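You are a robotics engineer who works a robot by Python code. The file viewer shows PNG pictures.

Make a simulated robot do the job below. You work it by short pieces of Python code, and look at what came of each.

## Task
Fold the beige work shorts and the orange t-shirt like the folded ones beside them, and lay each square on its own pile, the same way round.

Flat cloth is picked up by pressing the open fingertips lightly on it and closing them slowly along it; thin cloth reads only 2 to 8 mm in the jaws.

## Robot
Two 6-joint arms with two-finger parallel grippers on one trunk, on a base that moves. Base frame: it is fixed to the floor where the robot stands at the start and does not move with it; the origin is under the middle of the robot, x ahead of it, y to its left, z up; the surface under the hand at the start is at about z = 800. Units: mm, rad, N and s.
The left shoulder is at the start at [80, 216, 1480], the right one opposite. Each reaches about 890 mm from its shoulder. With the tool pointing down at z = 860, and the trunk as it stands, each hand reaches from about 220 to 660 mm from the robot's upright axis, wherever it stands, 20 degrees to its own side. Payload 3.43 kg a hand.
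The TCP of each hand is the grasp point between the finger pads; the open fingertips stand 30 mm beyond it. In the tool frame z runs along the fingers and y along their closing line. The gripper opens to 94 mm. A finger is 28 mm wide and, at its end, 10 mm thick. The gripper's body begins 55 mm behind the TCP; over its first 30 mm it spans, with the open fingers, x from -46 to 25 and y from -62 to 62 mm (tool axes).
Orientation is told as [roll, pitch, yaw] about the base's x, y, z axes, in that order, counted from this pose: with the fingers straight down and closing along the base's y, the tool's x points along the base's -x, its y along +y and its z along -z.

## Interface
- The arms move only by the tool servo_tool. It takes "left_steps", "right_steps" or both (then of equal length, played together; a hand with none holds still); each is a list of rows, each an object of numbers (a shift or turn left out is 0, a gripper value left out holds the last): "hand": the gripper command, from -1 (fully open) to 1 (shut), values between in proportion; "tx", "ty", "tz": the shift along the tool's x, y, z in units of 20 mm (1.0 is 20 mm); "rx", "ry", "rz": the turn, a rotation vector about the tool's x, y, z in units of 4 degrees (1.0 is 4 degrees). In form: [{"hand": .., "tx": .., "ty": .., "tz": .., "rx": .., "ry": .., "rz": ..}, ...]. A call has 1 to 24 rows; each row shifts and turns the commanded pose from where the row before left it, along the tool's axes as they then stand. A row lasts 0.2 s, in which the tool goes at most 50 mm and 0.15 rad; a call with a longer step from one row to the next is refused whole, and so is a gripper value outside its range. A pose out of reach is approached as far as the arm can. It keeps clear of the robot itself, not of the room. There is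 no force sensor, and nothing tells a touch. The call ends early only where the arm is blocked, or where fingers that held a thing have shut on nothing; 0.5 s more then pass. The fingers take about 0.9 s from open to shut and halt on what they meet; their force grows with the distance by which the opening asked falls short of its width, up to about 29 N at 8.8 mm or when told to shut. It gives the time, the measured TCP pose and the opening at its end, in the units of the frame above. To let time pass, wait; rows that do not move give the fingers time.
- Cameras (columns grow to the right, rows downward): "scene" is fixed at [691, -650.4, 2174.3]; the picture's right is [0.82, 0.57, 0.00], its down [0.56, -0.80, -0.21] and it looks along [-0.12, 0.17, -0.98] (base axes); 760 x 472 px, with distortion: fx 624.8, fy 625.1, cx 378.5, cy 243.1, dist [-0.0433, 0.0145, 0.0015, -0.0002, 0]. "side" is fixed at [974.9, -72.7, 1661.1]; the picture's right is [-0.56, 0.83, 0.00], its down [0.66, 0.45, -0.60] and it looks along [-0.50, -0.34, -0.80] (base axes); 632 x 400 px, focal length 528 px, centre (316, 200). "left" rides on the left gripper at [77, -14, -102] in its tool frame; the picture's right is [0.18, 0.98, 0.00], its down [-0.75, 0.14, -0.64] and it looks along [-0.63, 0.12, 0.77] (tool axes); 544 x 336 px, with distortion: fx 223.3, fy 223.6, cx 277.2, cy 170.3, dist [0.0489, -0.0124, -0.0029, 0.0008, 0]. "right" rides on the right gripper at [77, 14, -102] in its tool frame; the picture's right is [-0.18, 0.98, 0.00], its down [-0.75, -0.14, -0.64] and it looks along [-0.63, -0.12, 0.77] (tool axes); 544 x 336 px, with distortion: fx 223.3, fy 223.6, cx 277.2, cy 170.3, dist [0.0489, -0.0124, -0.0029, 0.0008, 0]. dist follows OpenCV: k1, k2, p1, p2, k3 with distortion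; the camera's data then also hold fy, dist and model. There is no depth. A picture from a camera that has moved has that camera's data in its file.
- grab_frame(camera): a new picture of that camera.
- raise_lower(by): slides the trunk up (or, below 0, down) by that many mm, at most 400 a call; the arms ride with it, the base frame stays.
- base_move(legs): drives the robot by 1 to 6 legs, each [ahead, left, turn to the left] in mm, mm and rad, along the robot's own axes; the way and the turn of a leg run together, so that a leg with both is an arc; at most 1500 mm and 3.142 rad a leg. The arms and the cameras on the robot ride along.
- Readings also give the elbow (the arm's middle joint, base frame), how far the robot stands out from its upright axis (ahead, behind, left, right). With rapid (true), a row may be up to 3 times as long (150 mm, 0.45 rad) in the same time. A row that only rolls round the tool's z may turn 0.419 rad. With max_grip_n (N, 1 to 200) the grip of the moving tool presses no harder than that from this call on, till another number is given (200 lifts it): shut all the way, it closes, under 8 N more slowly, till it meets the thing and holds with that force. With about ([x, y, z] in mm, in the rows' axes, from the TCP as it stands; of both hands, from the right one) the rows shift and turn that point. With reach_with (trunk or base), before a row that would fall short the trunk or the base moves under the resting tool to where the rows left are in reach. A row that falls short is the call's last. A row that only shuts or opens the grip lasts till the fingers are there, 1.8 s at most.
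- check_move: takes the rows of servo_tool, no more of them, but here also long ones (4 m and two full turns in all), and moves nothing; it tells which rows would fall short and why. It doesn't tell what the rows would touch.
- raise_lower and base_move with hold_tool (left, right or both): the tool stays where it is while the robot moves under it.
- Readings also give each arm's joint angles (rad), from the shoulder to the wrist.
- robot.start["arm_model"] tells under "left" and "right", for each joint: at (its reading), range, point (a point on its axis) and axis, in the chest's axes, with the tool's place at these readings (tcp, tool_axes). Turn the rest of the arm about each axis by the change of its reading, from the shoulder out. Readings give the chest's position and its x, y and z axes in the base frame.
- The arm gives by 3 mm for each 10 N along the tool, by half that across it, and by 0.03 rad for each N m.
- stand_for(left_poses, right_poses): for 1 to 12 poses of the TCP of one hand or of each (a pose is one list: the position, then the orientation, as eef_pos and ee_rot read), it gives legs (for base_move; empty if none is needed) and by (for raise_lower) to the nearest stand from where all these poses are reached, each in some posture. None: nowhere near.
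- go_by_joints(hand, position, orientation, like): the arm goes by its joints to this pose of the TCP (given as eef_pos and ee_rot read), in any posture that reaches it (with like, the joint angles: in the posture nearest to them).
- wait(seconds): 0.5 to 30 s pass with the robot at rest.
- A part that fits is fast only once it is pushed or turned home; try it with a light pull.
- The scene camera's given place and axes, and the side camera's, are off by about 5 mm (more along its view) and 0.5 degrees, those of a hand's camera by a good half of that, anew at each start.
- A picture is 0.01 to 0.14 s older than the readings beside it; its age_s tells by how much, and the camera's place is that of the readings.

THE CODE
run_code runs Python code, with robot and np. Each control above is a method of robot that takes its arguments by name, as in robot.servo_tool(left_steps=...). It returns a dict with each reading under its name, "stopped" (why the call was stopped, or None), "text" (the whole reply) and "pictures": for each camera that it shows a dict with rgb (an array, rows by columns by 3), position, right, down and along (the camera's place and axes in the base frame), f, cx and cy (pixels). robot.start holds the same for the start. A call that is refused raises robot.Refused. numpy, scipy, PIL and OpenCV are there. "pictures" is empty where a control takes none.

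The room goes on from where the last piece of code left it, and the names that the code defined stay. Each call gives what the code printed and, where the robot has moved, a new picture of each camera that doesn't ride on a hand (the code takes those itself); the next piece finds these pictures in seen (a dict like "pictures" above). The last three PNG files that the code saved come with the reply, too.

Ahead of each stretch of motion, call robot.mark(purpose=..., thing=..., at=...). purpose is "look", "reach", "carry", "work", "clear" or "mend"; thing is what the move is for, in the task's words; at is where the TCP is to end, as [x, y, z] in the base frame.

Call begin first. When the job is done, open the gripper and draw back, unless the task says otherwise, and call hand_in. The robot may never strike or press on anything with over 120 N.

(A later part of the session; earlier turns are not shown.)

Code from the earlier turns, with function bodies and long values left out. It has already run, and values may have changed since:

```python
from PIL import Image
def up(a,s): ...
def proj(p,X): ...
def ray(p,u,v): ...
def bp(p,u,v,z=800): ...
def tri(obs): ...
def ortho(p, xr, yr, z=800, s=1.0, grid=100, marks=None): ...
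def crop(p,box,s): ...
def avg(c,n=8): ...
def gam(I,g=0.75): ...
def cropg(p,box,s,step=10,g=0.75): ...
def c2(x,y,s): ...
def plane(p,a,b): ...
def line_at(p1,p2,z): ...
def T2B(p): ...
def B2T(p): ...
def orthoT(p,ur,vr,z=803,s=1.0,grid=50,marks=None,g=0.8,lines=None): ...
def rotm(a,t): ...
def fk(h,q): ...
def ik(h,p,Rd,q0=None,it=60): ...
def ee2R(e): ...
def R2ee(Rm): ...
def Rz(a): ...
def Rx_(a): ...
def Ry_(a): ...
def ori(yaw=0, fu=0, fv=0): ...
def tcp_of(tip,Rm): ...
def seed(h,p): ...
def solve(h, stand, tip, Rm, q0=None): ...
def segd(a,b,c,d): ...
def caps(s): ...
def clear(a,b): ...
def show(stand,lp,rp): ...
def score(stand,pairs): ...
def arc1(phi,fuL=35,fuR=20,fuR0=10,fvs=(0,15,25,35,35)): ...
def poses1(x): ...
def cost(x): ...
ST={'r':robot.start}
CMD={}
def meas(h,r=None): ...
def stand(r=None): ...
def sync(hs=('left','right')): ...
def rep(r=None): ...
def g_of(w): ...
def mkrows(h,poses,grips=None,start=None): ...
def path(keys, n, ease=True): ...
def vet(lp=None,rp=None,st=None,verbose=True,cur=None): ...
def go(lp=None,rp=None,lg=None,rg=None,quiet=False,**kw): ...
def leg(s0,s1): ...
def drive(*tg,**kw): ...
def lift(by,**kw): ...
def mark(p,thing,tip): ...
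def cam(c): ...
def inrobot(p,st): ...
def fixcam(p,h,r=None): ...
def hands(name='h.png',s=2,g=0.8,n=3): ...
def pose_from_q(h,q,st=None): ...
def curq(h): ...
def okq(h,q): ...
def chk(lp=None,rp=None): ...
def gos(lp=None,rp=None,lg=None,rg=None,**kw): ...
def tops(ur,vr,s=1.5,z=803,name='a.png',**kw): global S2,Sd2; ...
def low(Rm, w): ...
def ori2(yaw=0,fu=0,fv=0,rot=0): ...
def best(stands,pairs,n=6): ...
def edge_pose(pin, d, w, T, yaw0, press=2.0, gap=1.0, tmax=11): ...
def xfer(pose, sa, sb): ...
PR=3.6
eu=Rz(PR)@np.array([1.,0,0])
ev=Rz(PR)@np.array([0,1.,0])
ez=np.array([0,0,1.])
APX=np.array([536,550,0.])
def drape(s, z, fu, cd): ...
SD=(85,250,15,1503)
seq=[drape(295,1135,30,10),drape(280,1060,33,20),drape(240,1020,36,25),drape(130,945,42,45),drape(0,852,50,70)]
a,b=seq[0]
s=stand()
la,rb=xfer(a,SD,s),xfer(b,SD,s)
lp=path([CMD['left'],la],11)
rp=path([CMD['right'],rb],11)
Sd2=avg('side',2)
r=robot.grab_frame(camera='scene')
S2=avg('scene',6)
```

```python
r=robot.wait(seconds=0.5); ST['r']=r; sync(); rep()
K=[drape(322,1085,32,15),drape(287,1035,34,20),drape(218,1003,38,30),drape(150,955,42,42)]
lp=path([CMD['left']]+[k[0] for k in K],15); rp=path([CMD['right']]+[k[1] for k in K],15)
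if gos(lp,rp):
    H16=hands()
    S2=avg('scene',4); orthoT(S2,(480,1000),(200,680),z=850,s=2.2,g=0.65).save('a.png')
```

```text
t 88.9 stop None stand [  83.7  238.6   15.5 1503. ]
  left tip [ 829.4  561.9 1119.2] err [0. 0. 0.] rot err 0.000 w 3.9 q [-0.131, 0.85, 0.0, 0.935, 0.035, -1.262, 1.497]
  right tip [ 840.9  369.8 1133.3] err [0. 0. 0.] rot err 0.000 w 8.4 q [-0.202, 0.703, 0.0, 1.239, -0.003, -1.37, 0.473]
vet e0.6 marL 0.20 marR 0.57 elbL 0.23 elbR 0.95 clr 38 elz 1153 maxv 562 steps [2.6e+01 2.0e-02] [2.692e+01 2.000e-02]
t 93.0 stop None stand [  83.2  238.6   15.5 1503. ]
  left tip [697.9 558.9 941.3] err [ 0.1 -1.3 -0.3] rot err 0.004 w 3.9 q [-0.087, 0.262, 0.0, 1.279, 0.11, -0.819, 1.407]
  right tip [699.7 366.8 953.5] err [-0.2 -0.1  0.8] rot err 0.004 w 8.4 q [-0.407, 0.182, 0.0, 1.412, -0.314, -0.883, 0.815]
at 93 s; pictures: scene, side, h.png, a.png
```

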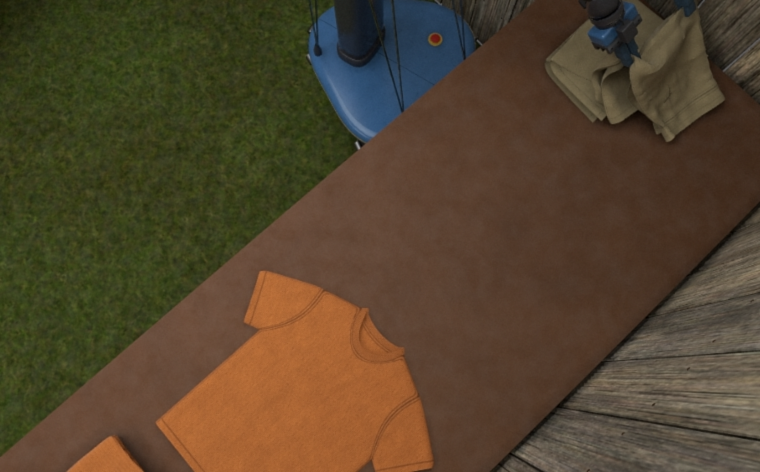

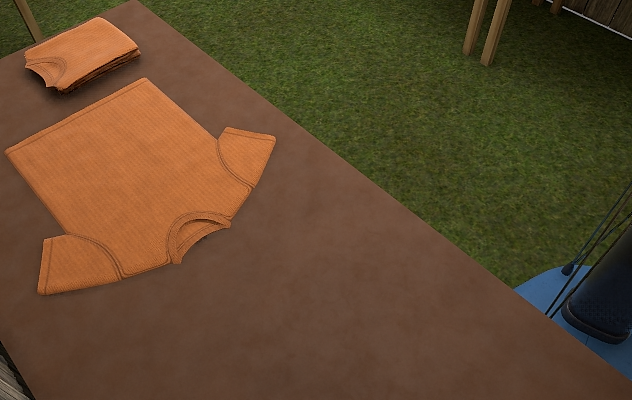

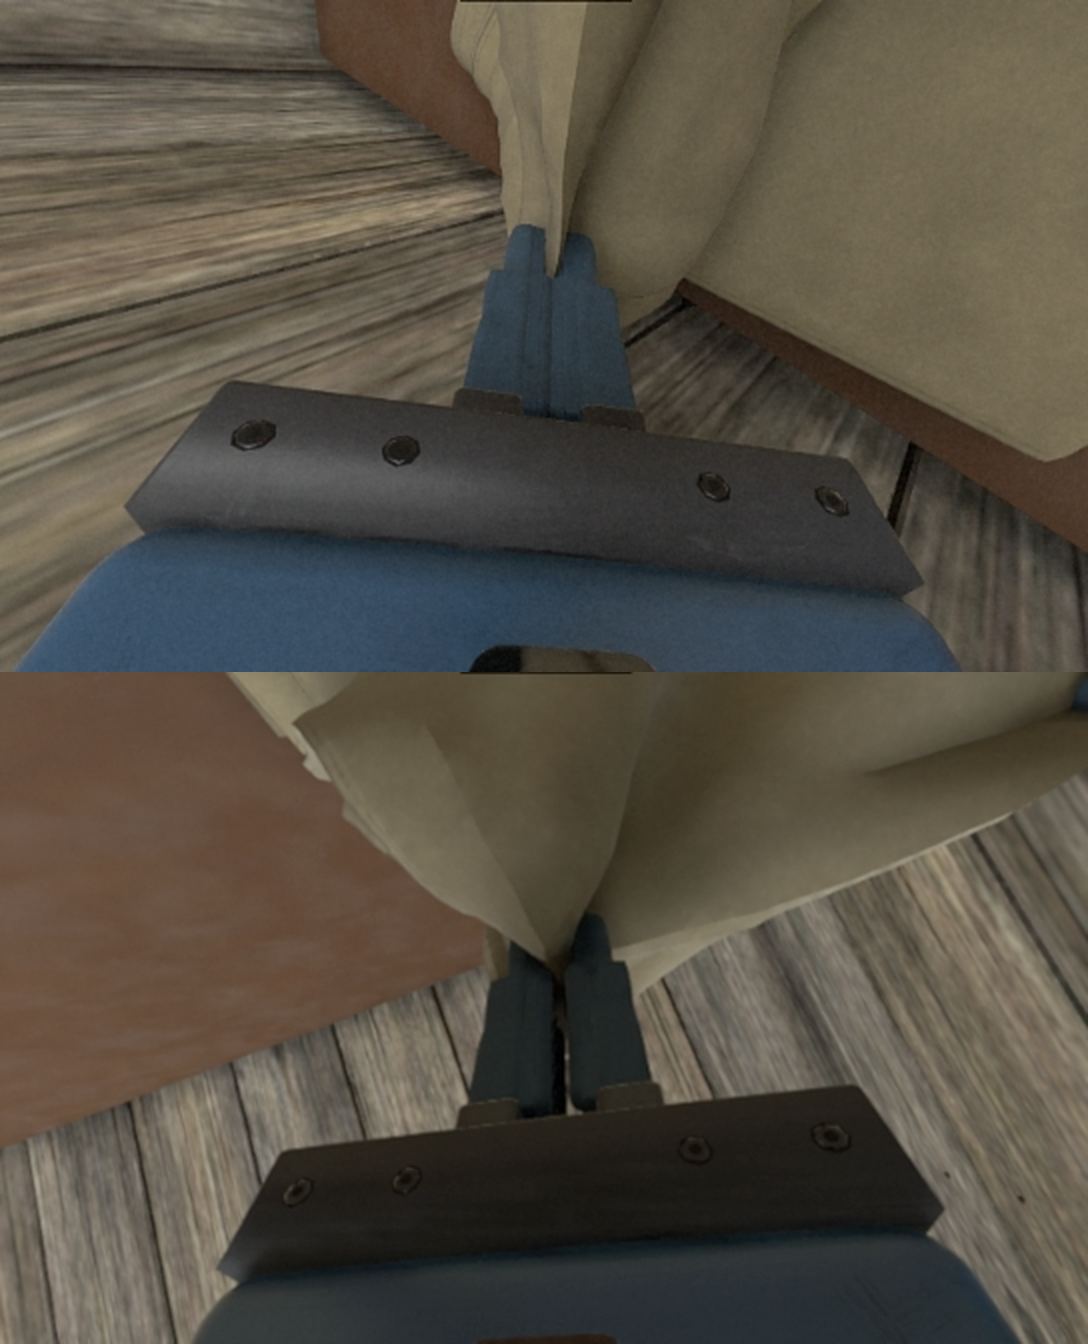

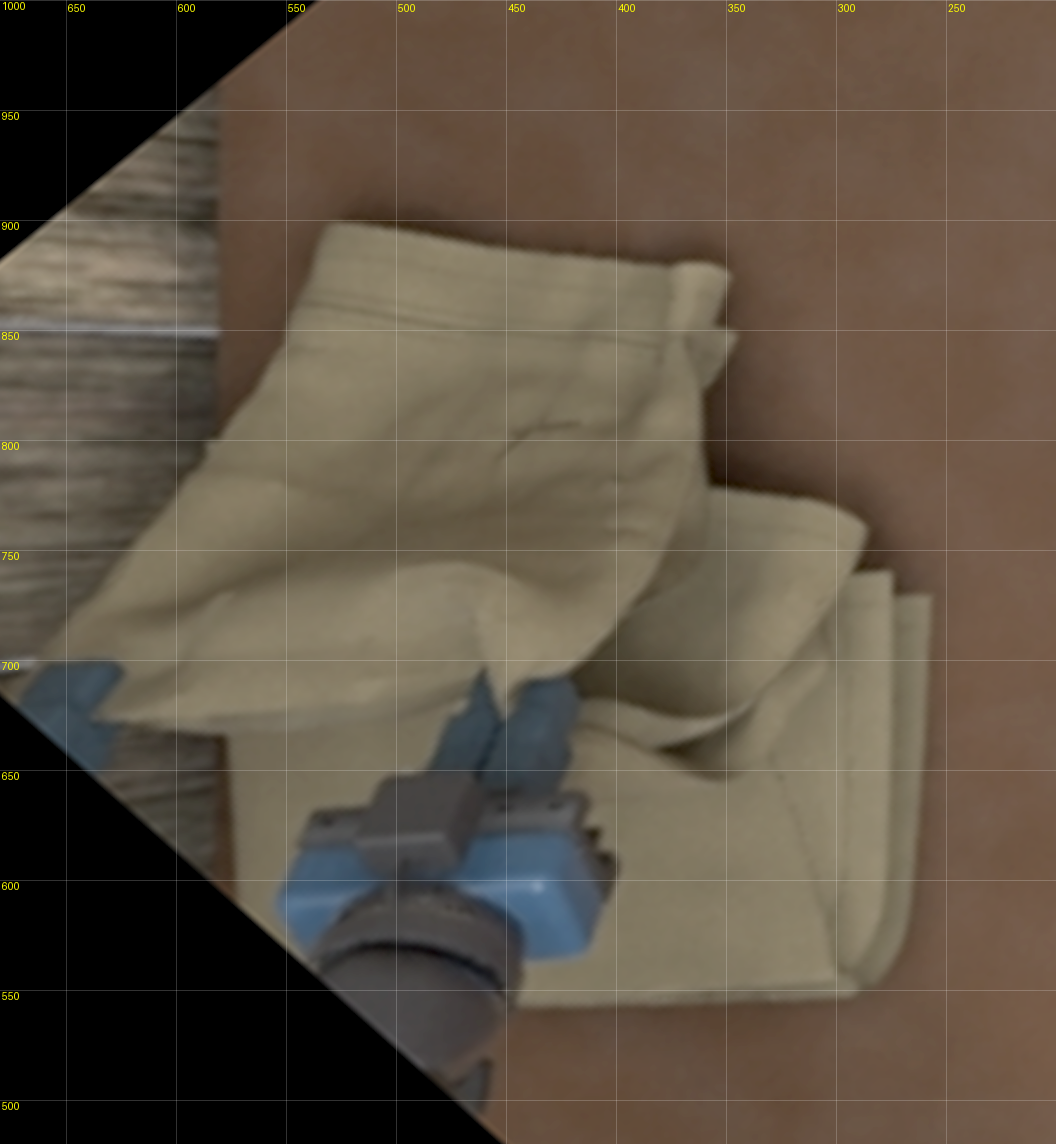

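```python
def sh(pr,dl=(0,0,0),dr=(0,0,0)): return (pr[0][0]+np.array(dl),pr[0][1]),(pr[1][0]+np.array(dr),pr[1][1])
K=[sh(drape(95,918,45,55),(-4,18,0),(3,18,0)),sh(drape(30,880,48,68),(-8,20,0),(5,19,0))]
lp=path([CMD['left']]+[k[0] for k in K],9); rp=path([CMD['right']]+[k[1] for k in K],9)
if gos(lp,rp):
    H16=hands()
    S2=avg('scene',4); orthoT(S2,(480,1000),(200,680),z=845,s=2.2,g=0.65).save('a.png')
```

```text
vet e0.2 marL 0.91 marR 0.30 elbL 1.29 elbR 1.33 clr 38 elz 1139 maxv 564 steps [2.039e+01 1.000e-02] [1.973e+01 1.000e-02]
t 95.3 stop None stand [  83.1  238.6   15.5 1503.1]
  left tip [574.8 571.8 873.7] err [ 0.2 -1.2  0.4] rot err 0.003 w 3.9 q [0.033, -0.07, 0.0, 1.414, 0.347, -0.55, 1.107]
  right tip [585.6 378.9 879.8] err [-0.2  0.5  1. ] rot err 0.005 w 8.4 q [-0.688, 0.005, 0.0, 1.333, -0.771, -0.756, 1.419]
at 95 s; pictures: scene, side, h.png, a.png
```

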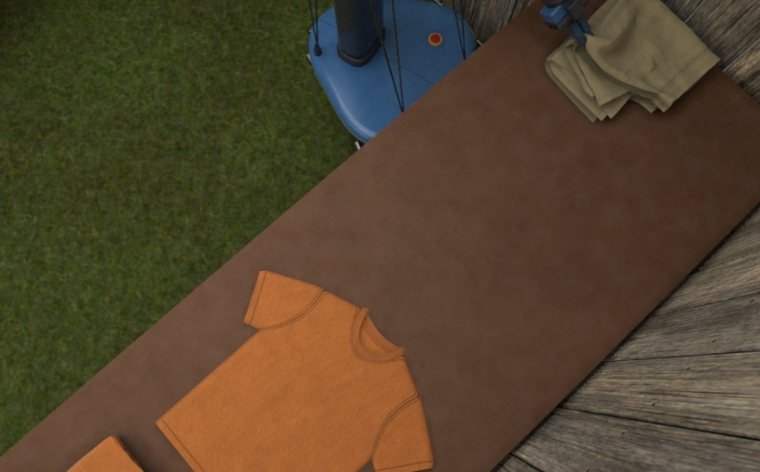

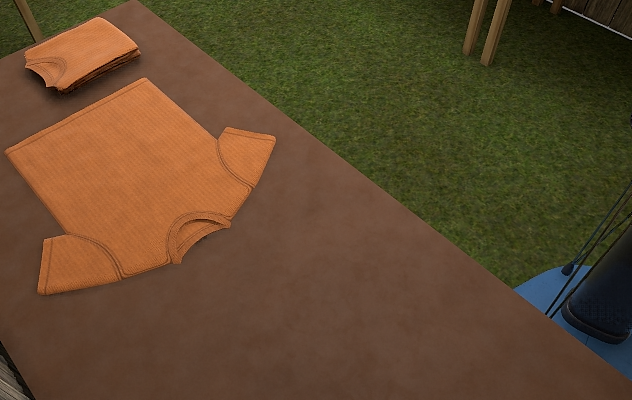

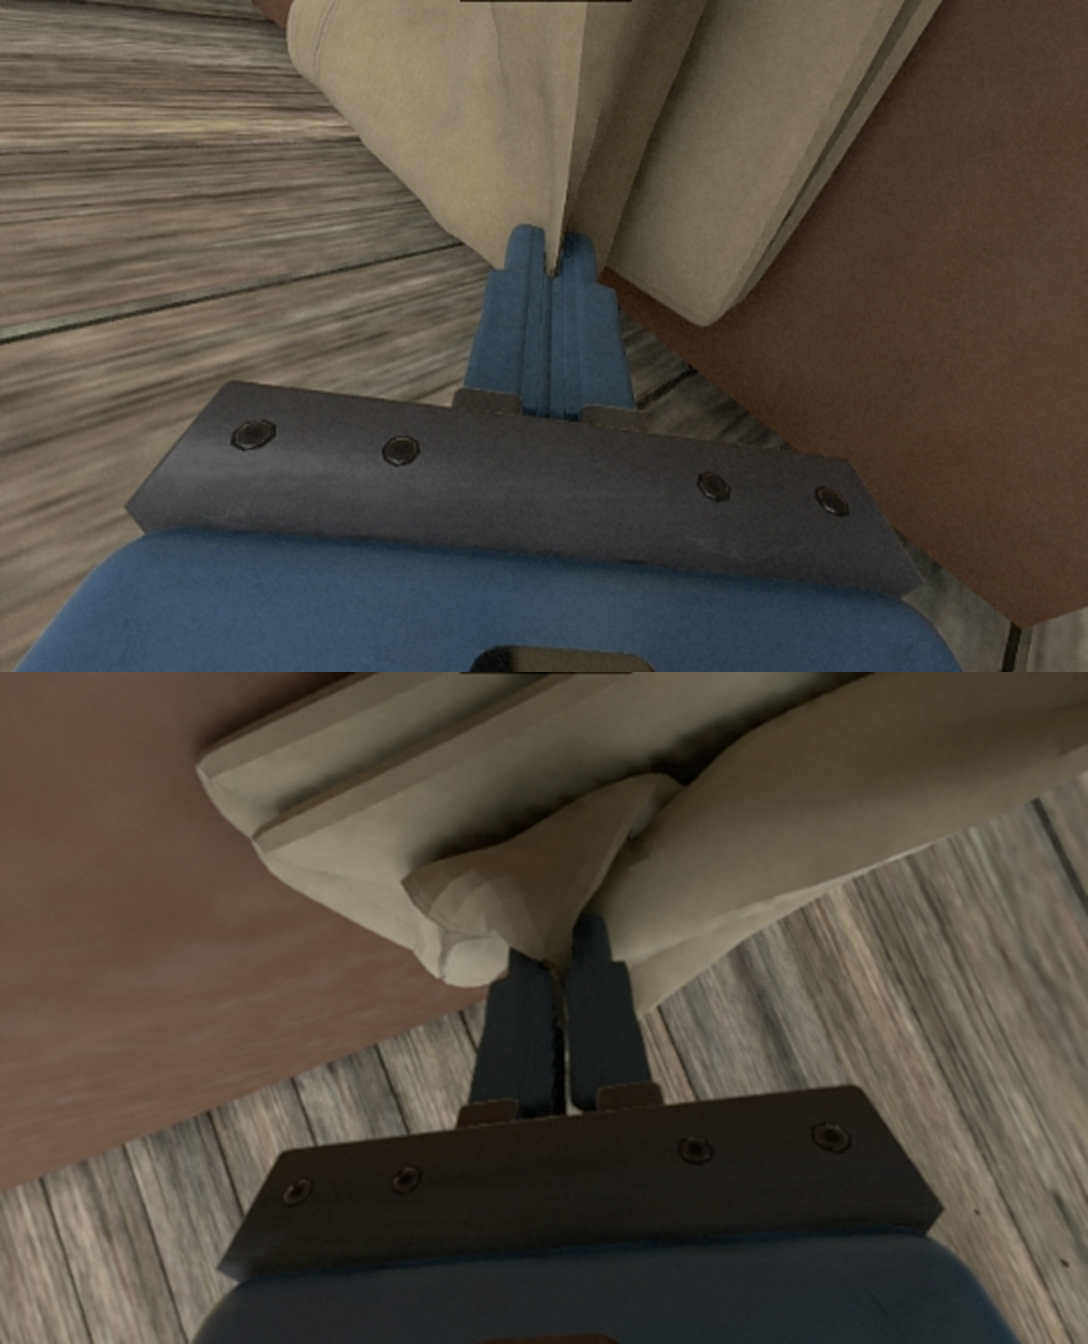

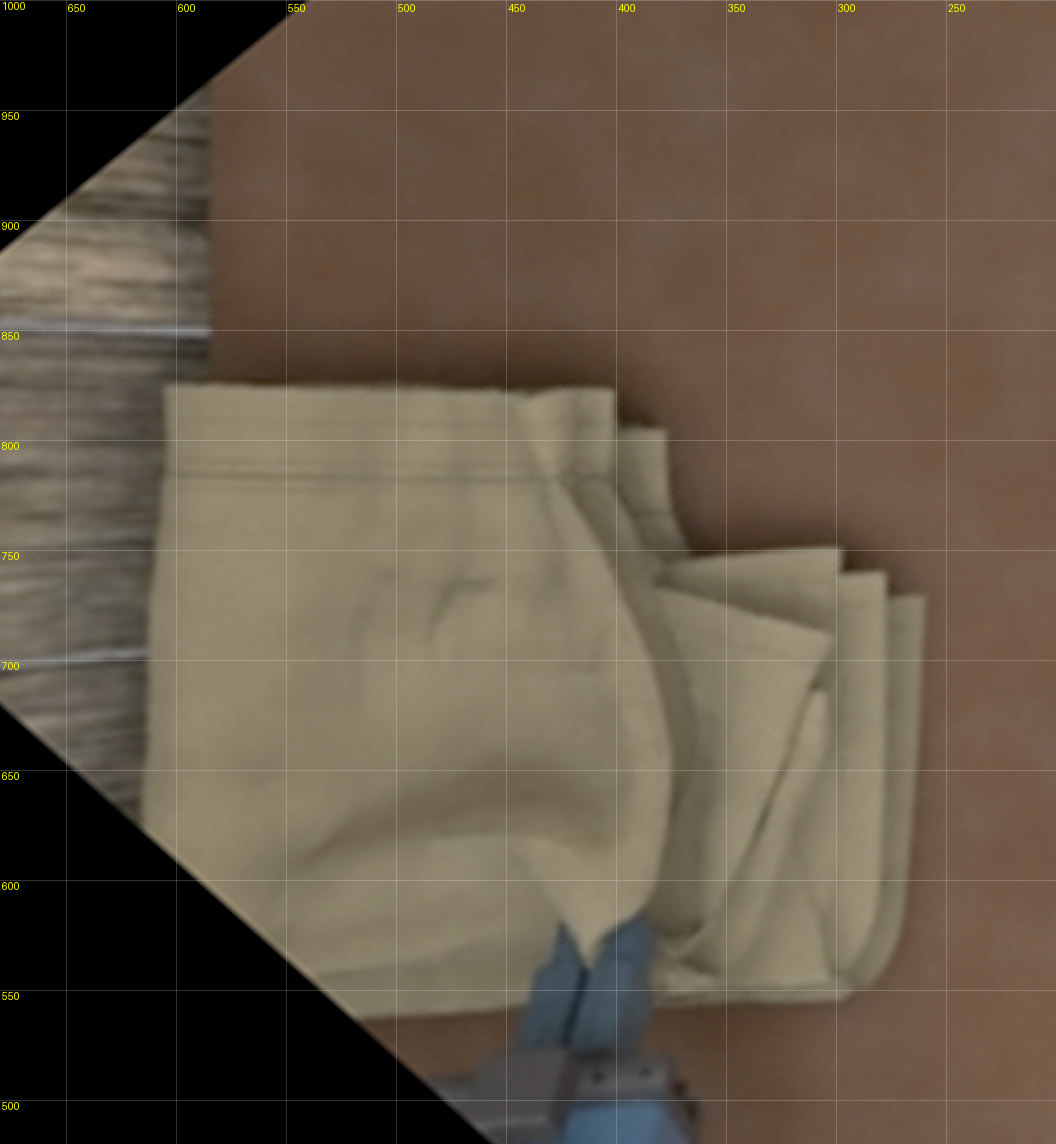

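```python
lp=path([CMD['left'],((560,562,864),ori2(90,50,0,PR)),((552,554,853),ori2(90,52,0,PR))],5)
rp=path([CMD['right'],((578,368,869),ori2(0,48,12,PR)),((572,358,857),ori2(0,48,10,PR))],5)
if gos(lp,rp):
    H16=hands()
    S2=avg('scene',4); orthoT(S2,(480,900),(200,680),z=845,s=2.2,g=0.65,lines=[[(534,588),(552,312),(811,410),(798,604),(534,588)]]).save('a.png')
```

```text
vet e0.1 marL 0.99 marR 0.28 elbL 1.36 elbR 1.29 clr 40 elz 1139 maxv 558 steps [9.67 0.02] [8.05 0.02]
t 96.8 stop None stand [  82.8  239.    15.5 1503.1]
  left tip [552.2 553.3 854.3] err [ 0.2 -0.7  1.3] rot err 0.006 w 3.9 q [0.0, -0.136, 0.0, 1.367, 0.466, -0.363, 1.005]
  right tip [572.1 360.8 859.9] err [0.1 2.8 2.9] rot err 0.014 w 8.7 q [-0.707, -0.019, 0.0, 1.297, -0.838, -0.766, 1.464]
at 98 s; pictures: scene, side, h.png, a.png
```

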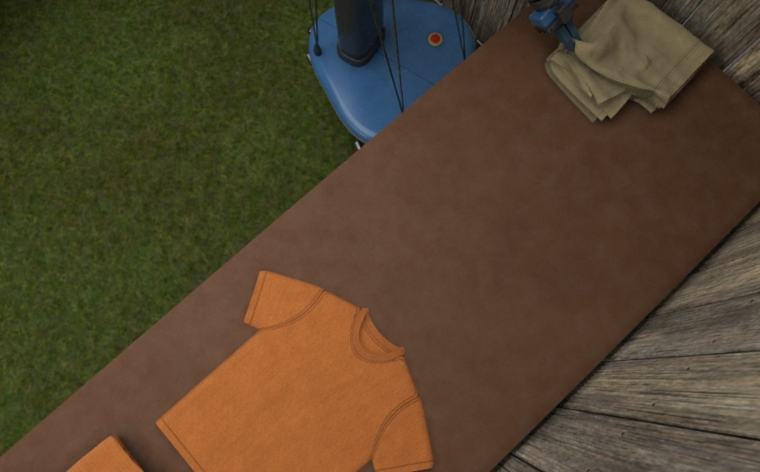

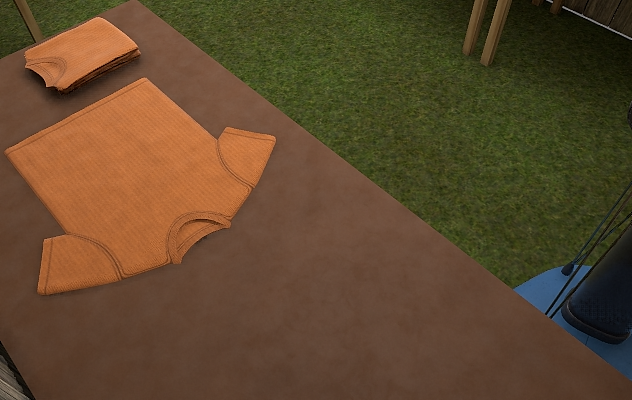

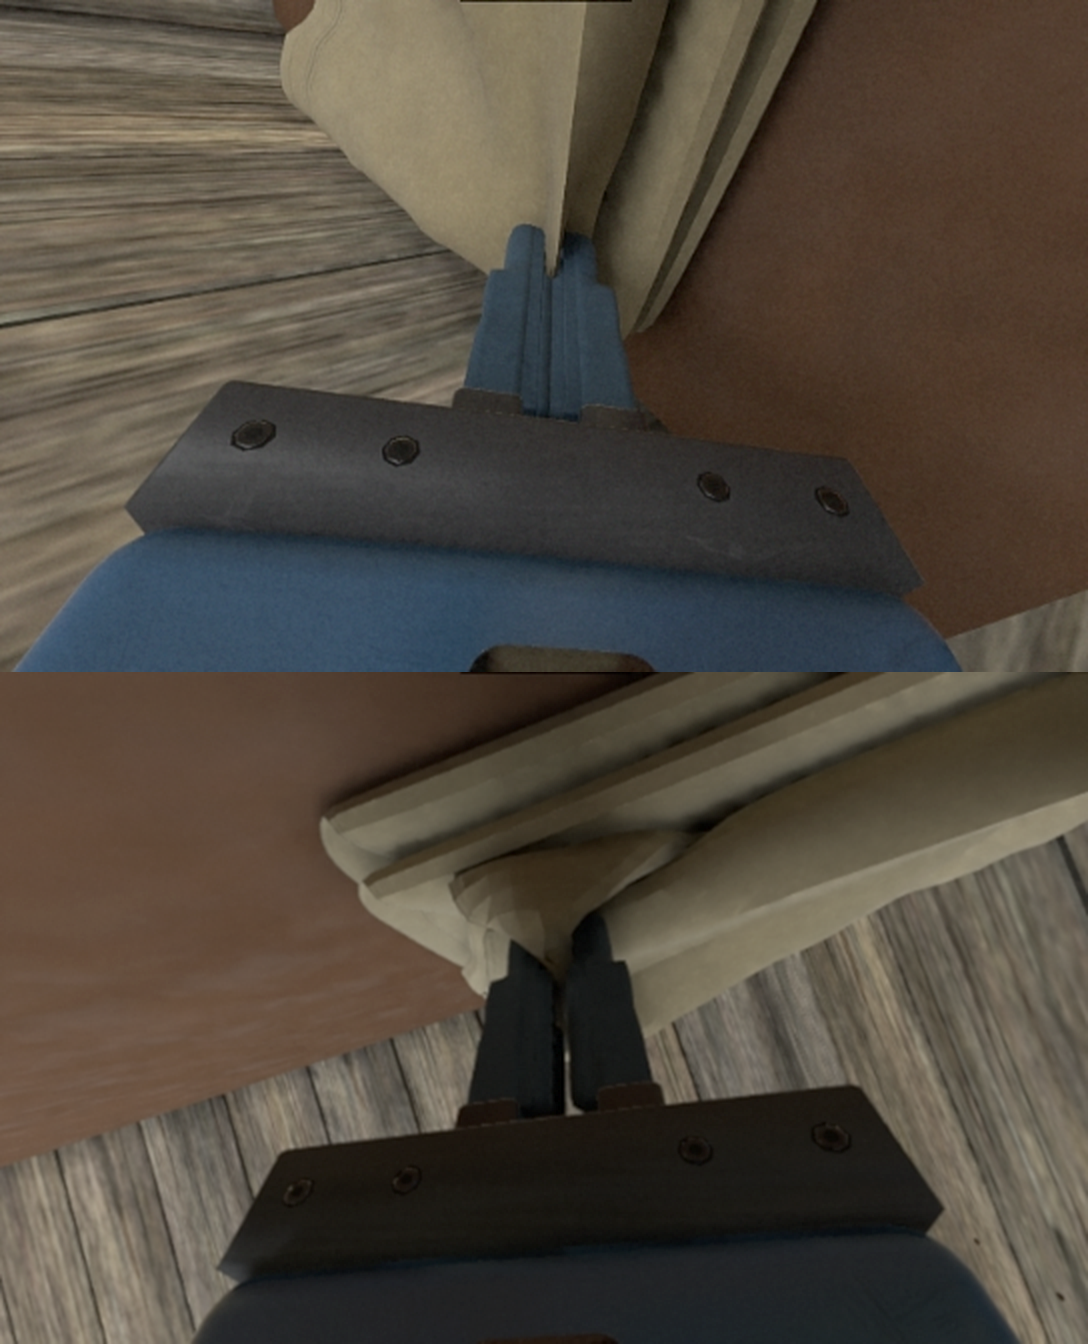

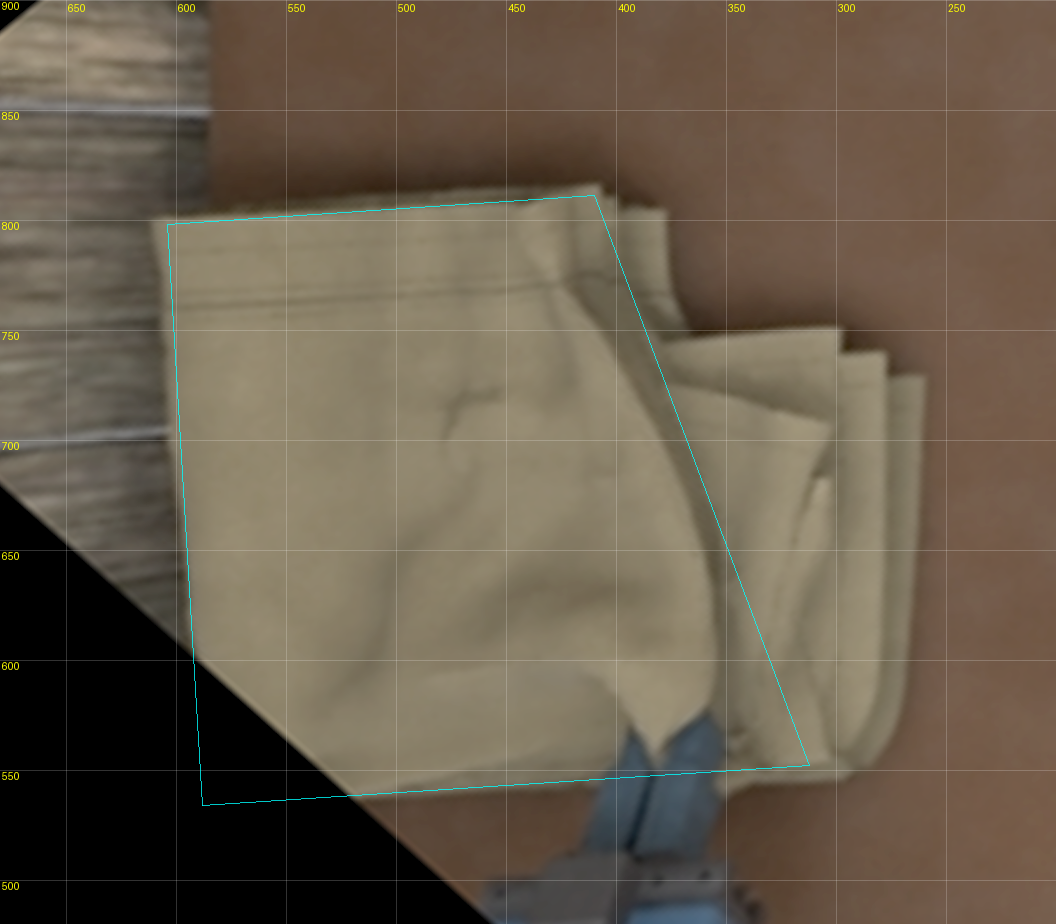

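```python
mark('clear','beige work shorts',(490,545,920))
oL,oR=CMD['left'][1],CMD['right'][1]
lp=[((552,554,855),oL),((551,554,857),oL),((548,554,859),oL)]
rp=[((572,354,861),oR),((572,346,863),oR),((571,338,865),oR)]
lp+=path([lp[-1],((518,551,872),oL),((492,546,925),ori2(90,42,0,PR))],7)
rp+=path([rp[-1],((552,322,882),ori2(0,46,6,PR)),((525,312,935),ori2(0,36,0,PR))],7)
lg=[g_of(w) for w in [16,24,26]+[26,26,26,30,36,42,46]]; rg=[g_of(w) for w in [22,36,50]+[54]*7]
if gos(lp,rp,lg,rg):
    H17=hands()
    S2=avg('scene',6); orthoT(S2,(480,900),(200,680),z=845,s=2.4,g=0.65,lines=[[(534,588),(552,312),(811,410),(798,604),(534,588)]]).save('a.png')
```

```text
vet e0.1 marL 0.72 marR 0.28 elbL 1.37 elbR 1.32 clr 46 elz 1139 maxv 542 steps [20.24  0.06] [20.04  0.07]
t 100.8 stop None stand [  82.8  238.5   15.5 1503.1]
  left tip [492.6 545.4 925.4] err [ 0.6 -0.6  0.4] rot err 0.006 w 45.9 q [0.014, -0.307, 0.0, 1.847, 0.201, -0.824, 1.265]
  right tip [525.3 311.5 936. ] err [ 0.3 -0.5  1. ] rot err 0.006 w 54.3 q [-0.709, -0.148, 0.0, 1.792, -0.515, -1.264, 0.977]
at 101 s; pictures: scene, side, h.png, a.png
```

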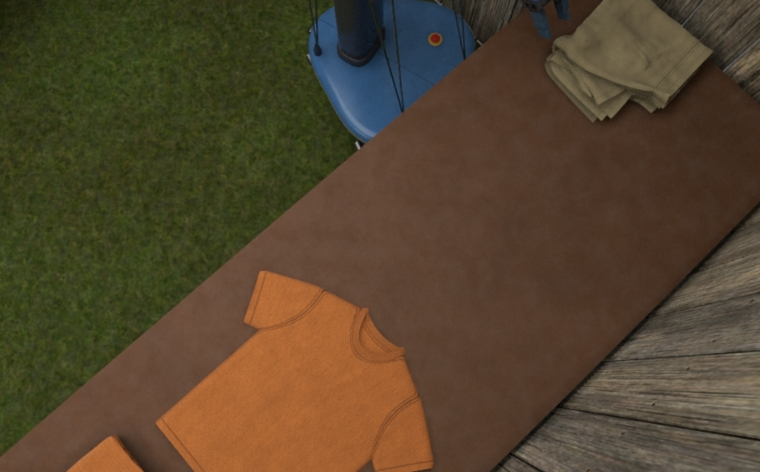

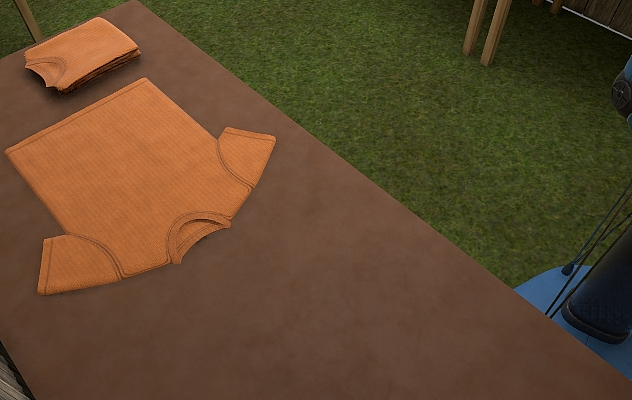

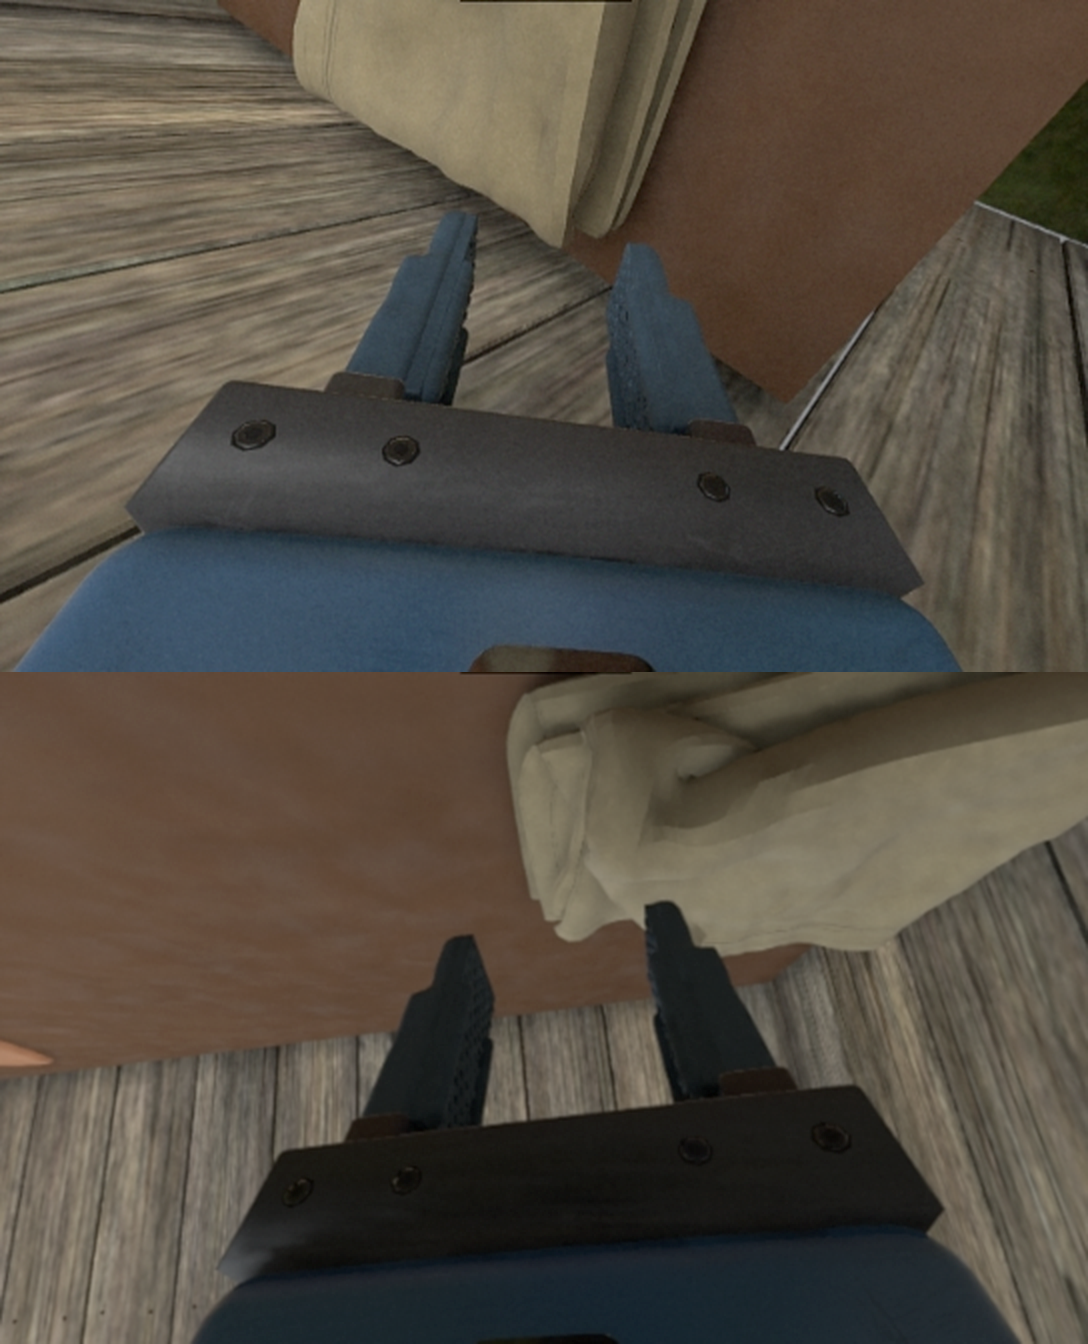

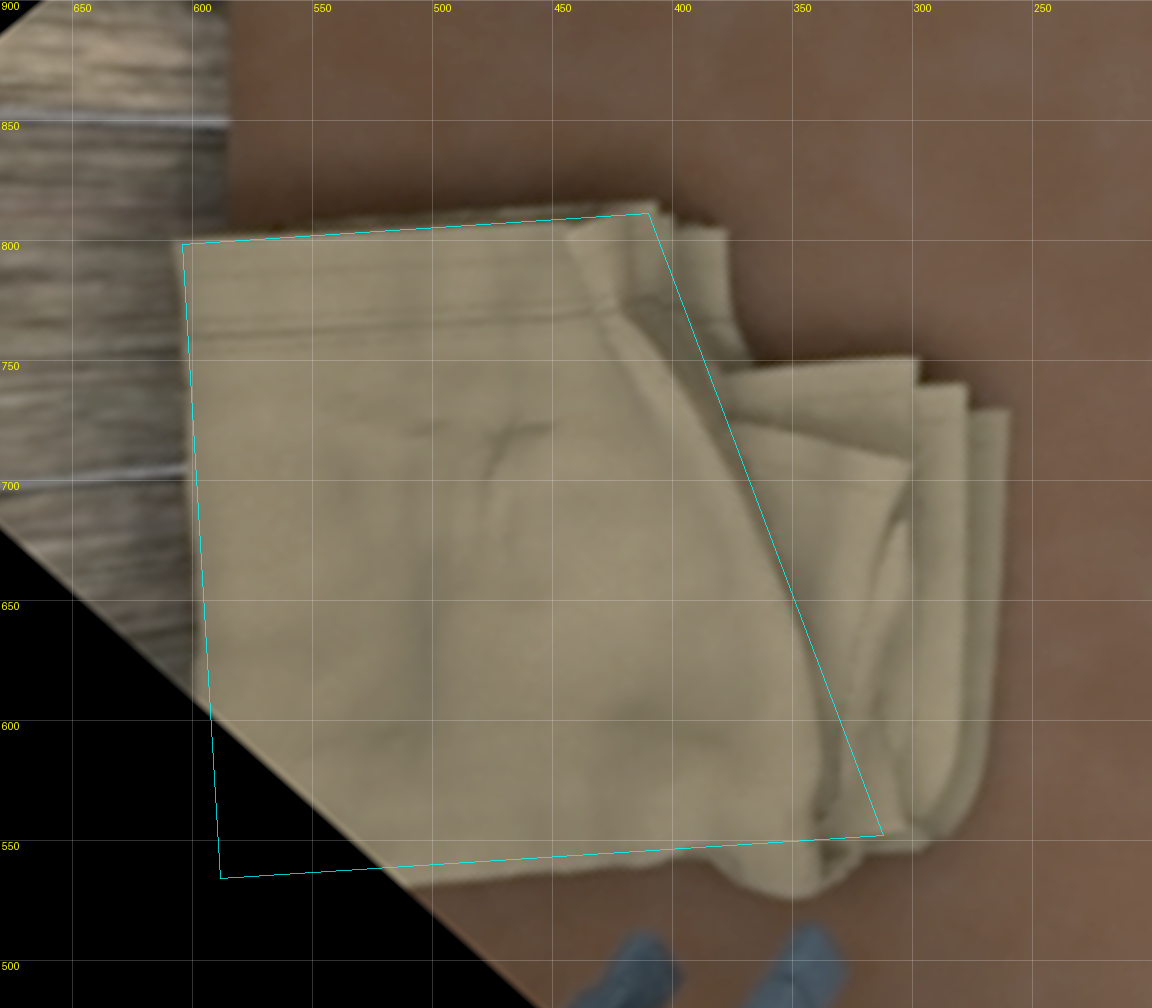

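```python
Rr=fixcam(avg('right',8),'right'); Ll=fixcam(avg('left',6),'left')
cropg(Rr,(230,0,544,160),5,20,0.55).save('a.png')
cropg(S2,(535,0,725,130),8,10,0.6).save('b.png')
Image.fromarray(np.hstack([np.array(orthoT(p,(480,860),(250,650),z=855,s=2.2,g=0.6)) for p in (Rr,S2)])).save('c.png')
```

```text
at 101 s; pictures: a.png, b.png, c.png
```

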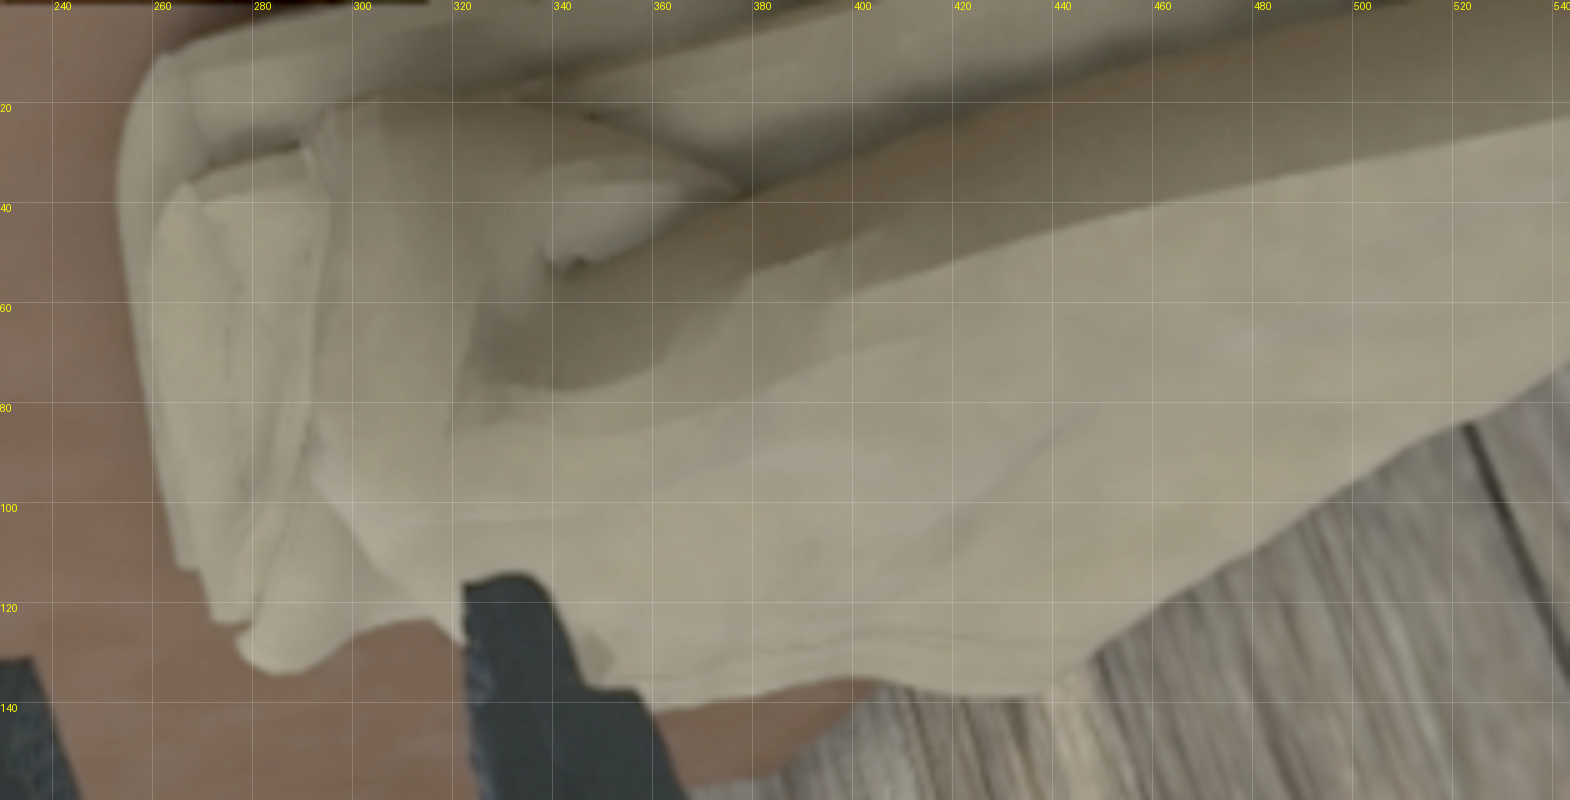

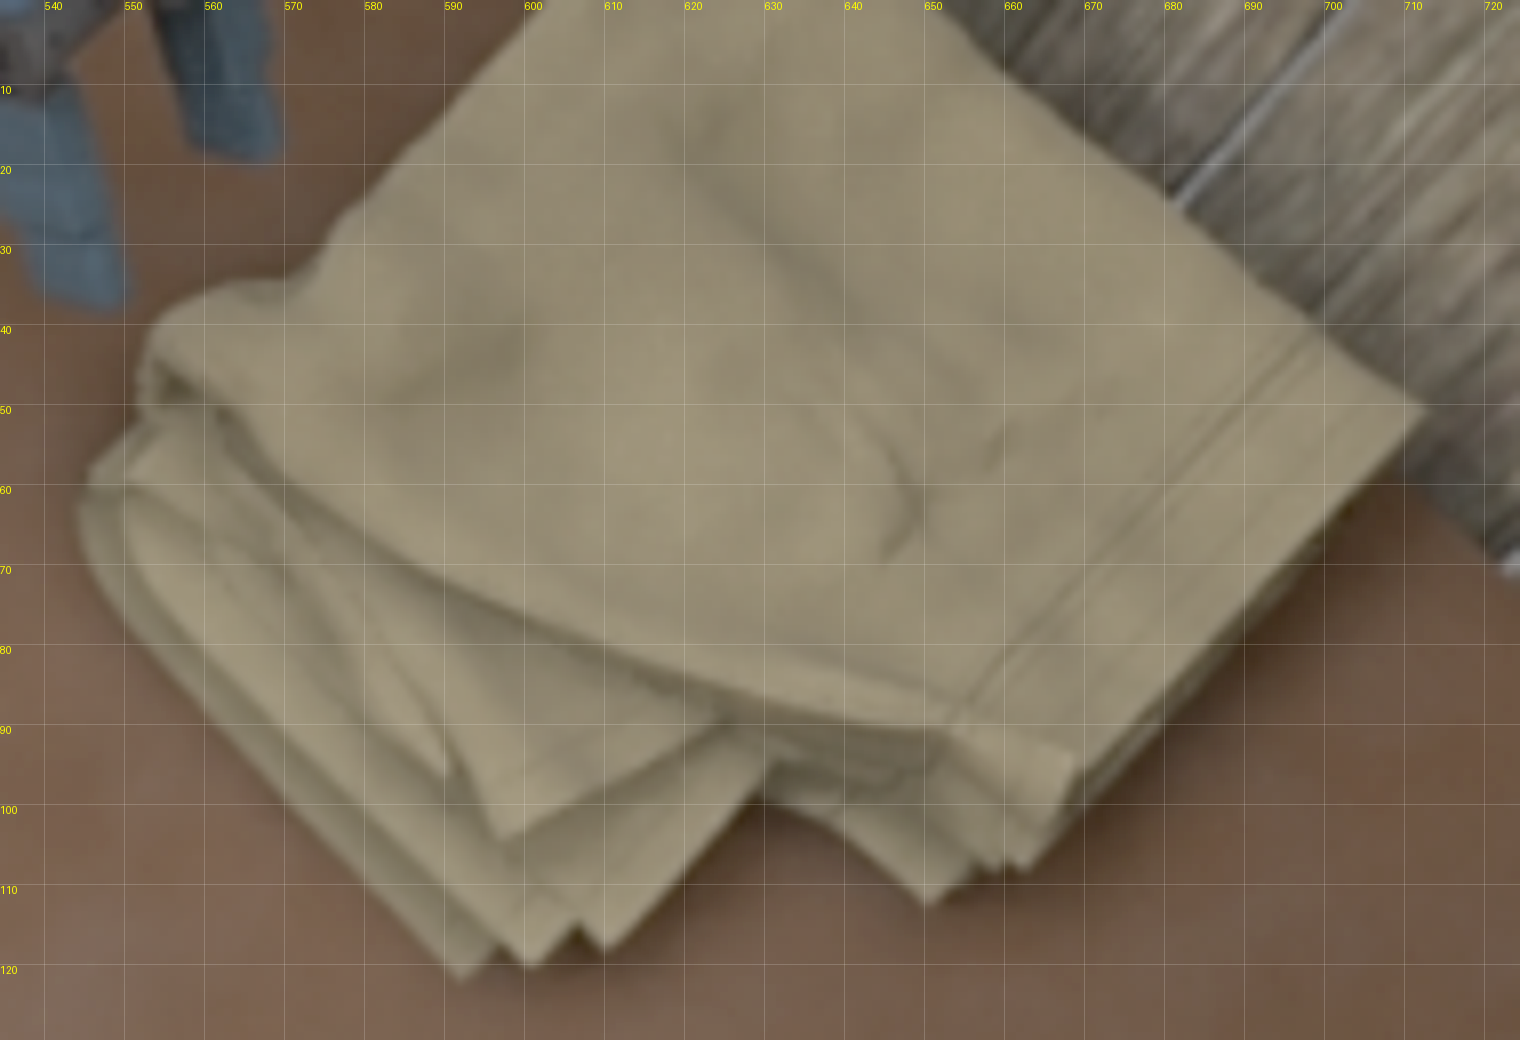

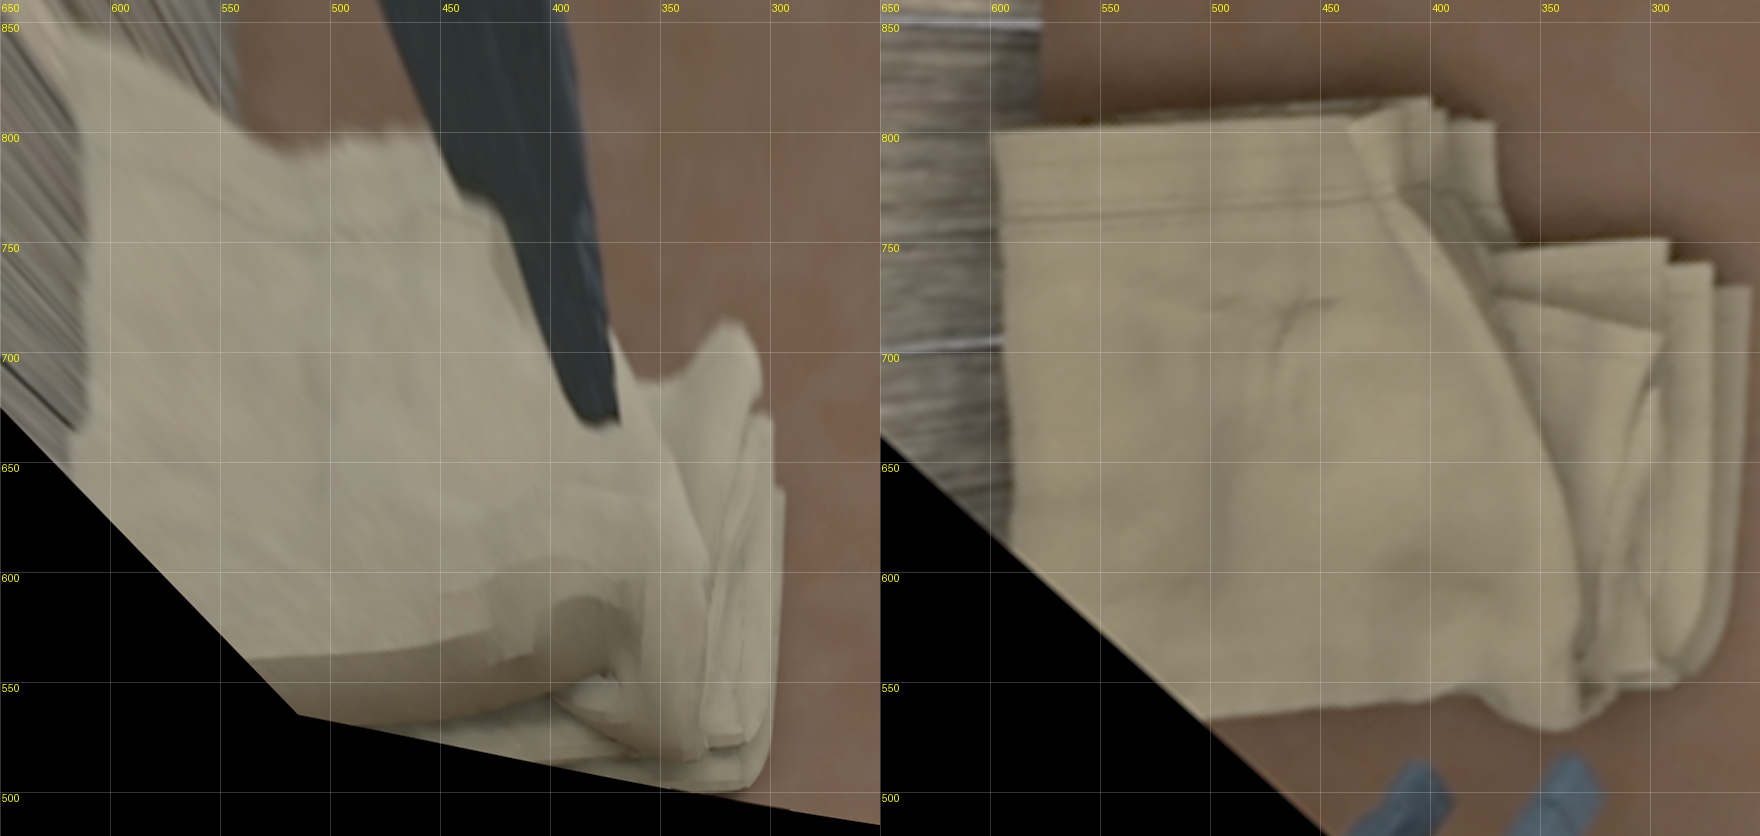

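```python
mark('work','beige work shorts',(556,390,846))
oP=ori2(0,20,0,PR)
rp=path([CMD['right'],((540,365,912),ori2(0,26,0,PR)),((548,390,882),oP),((556,390,852),oP)],8)+[((556,390,847),oP),((556,390,845),oP)]
lp=path([CMD['left'],((480,560,950),ori2(90,42,0,PR))],8); lp+=[lp[-1]]*2
if gos(lp,rp,None,[g_of(82)]*10):
    H17=hands()
```

```text
vet e0.2 marL 0.62 marR 0.28 elbL 1.85 elbR 1.17 clr 45 elz 1139 maxv 550 steps [4.88 0.  ] [22.64  0.07]
t 103.4 stop None stand [  82.3  238.3   15.5 1503.1]
  left tip [479.8 559.1 950.2] err [-0.2 -0.9  0.2] rot err 0.007 w 45.9 q [0.086, -0.335, 0.0, 1.944, 0.248, -0.908, 1.194]
  right tip [556.6 390.  848.1] err [0.6 0.  3.1] rot err 0.003 w 82.5 q [-0.641, 0.218, 0.0, 1.189, -0.281, -1.182, 0.927]
at 104 s; pictures: scene, side, h.png
```

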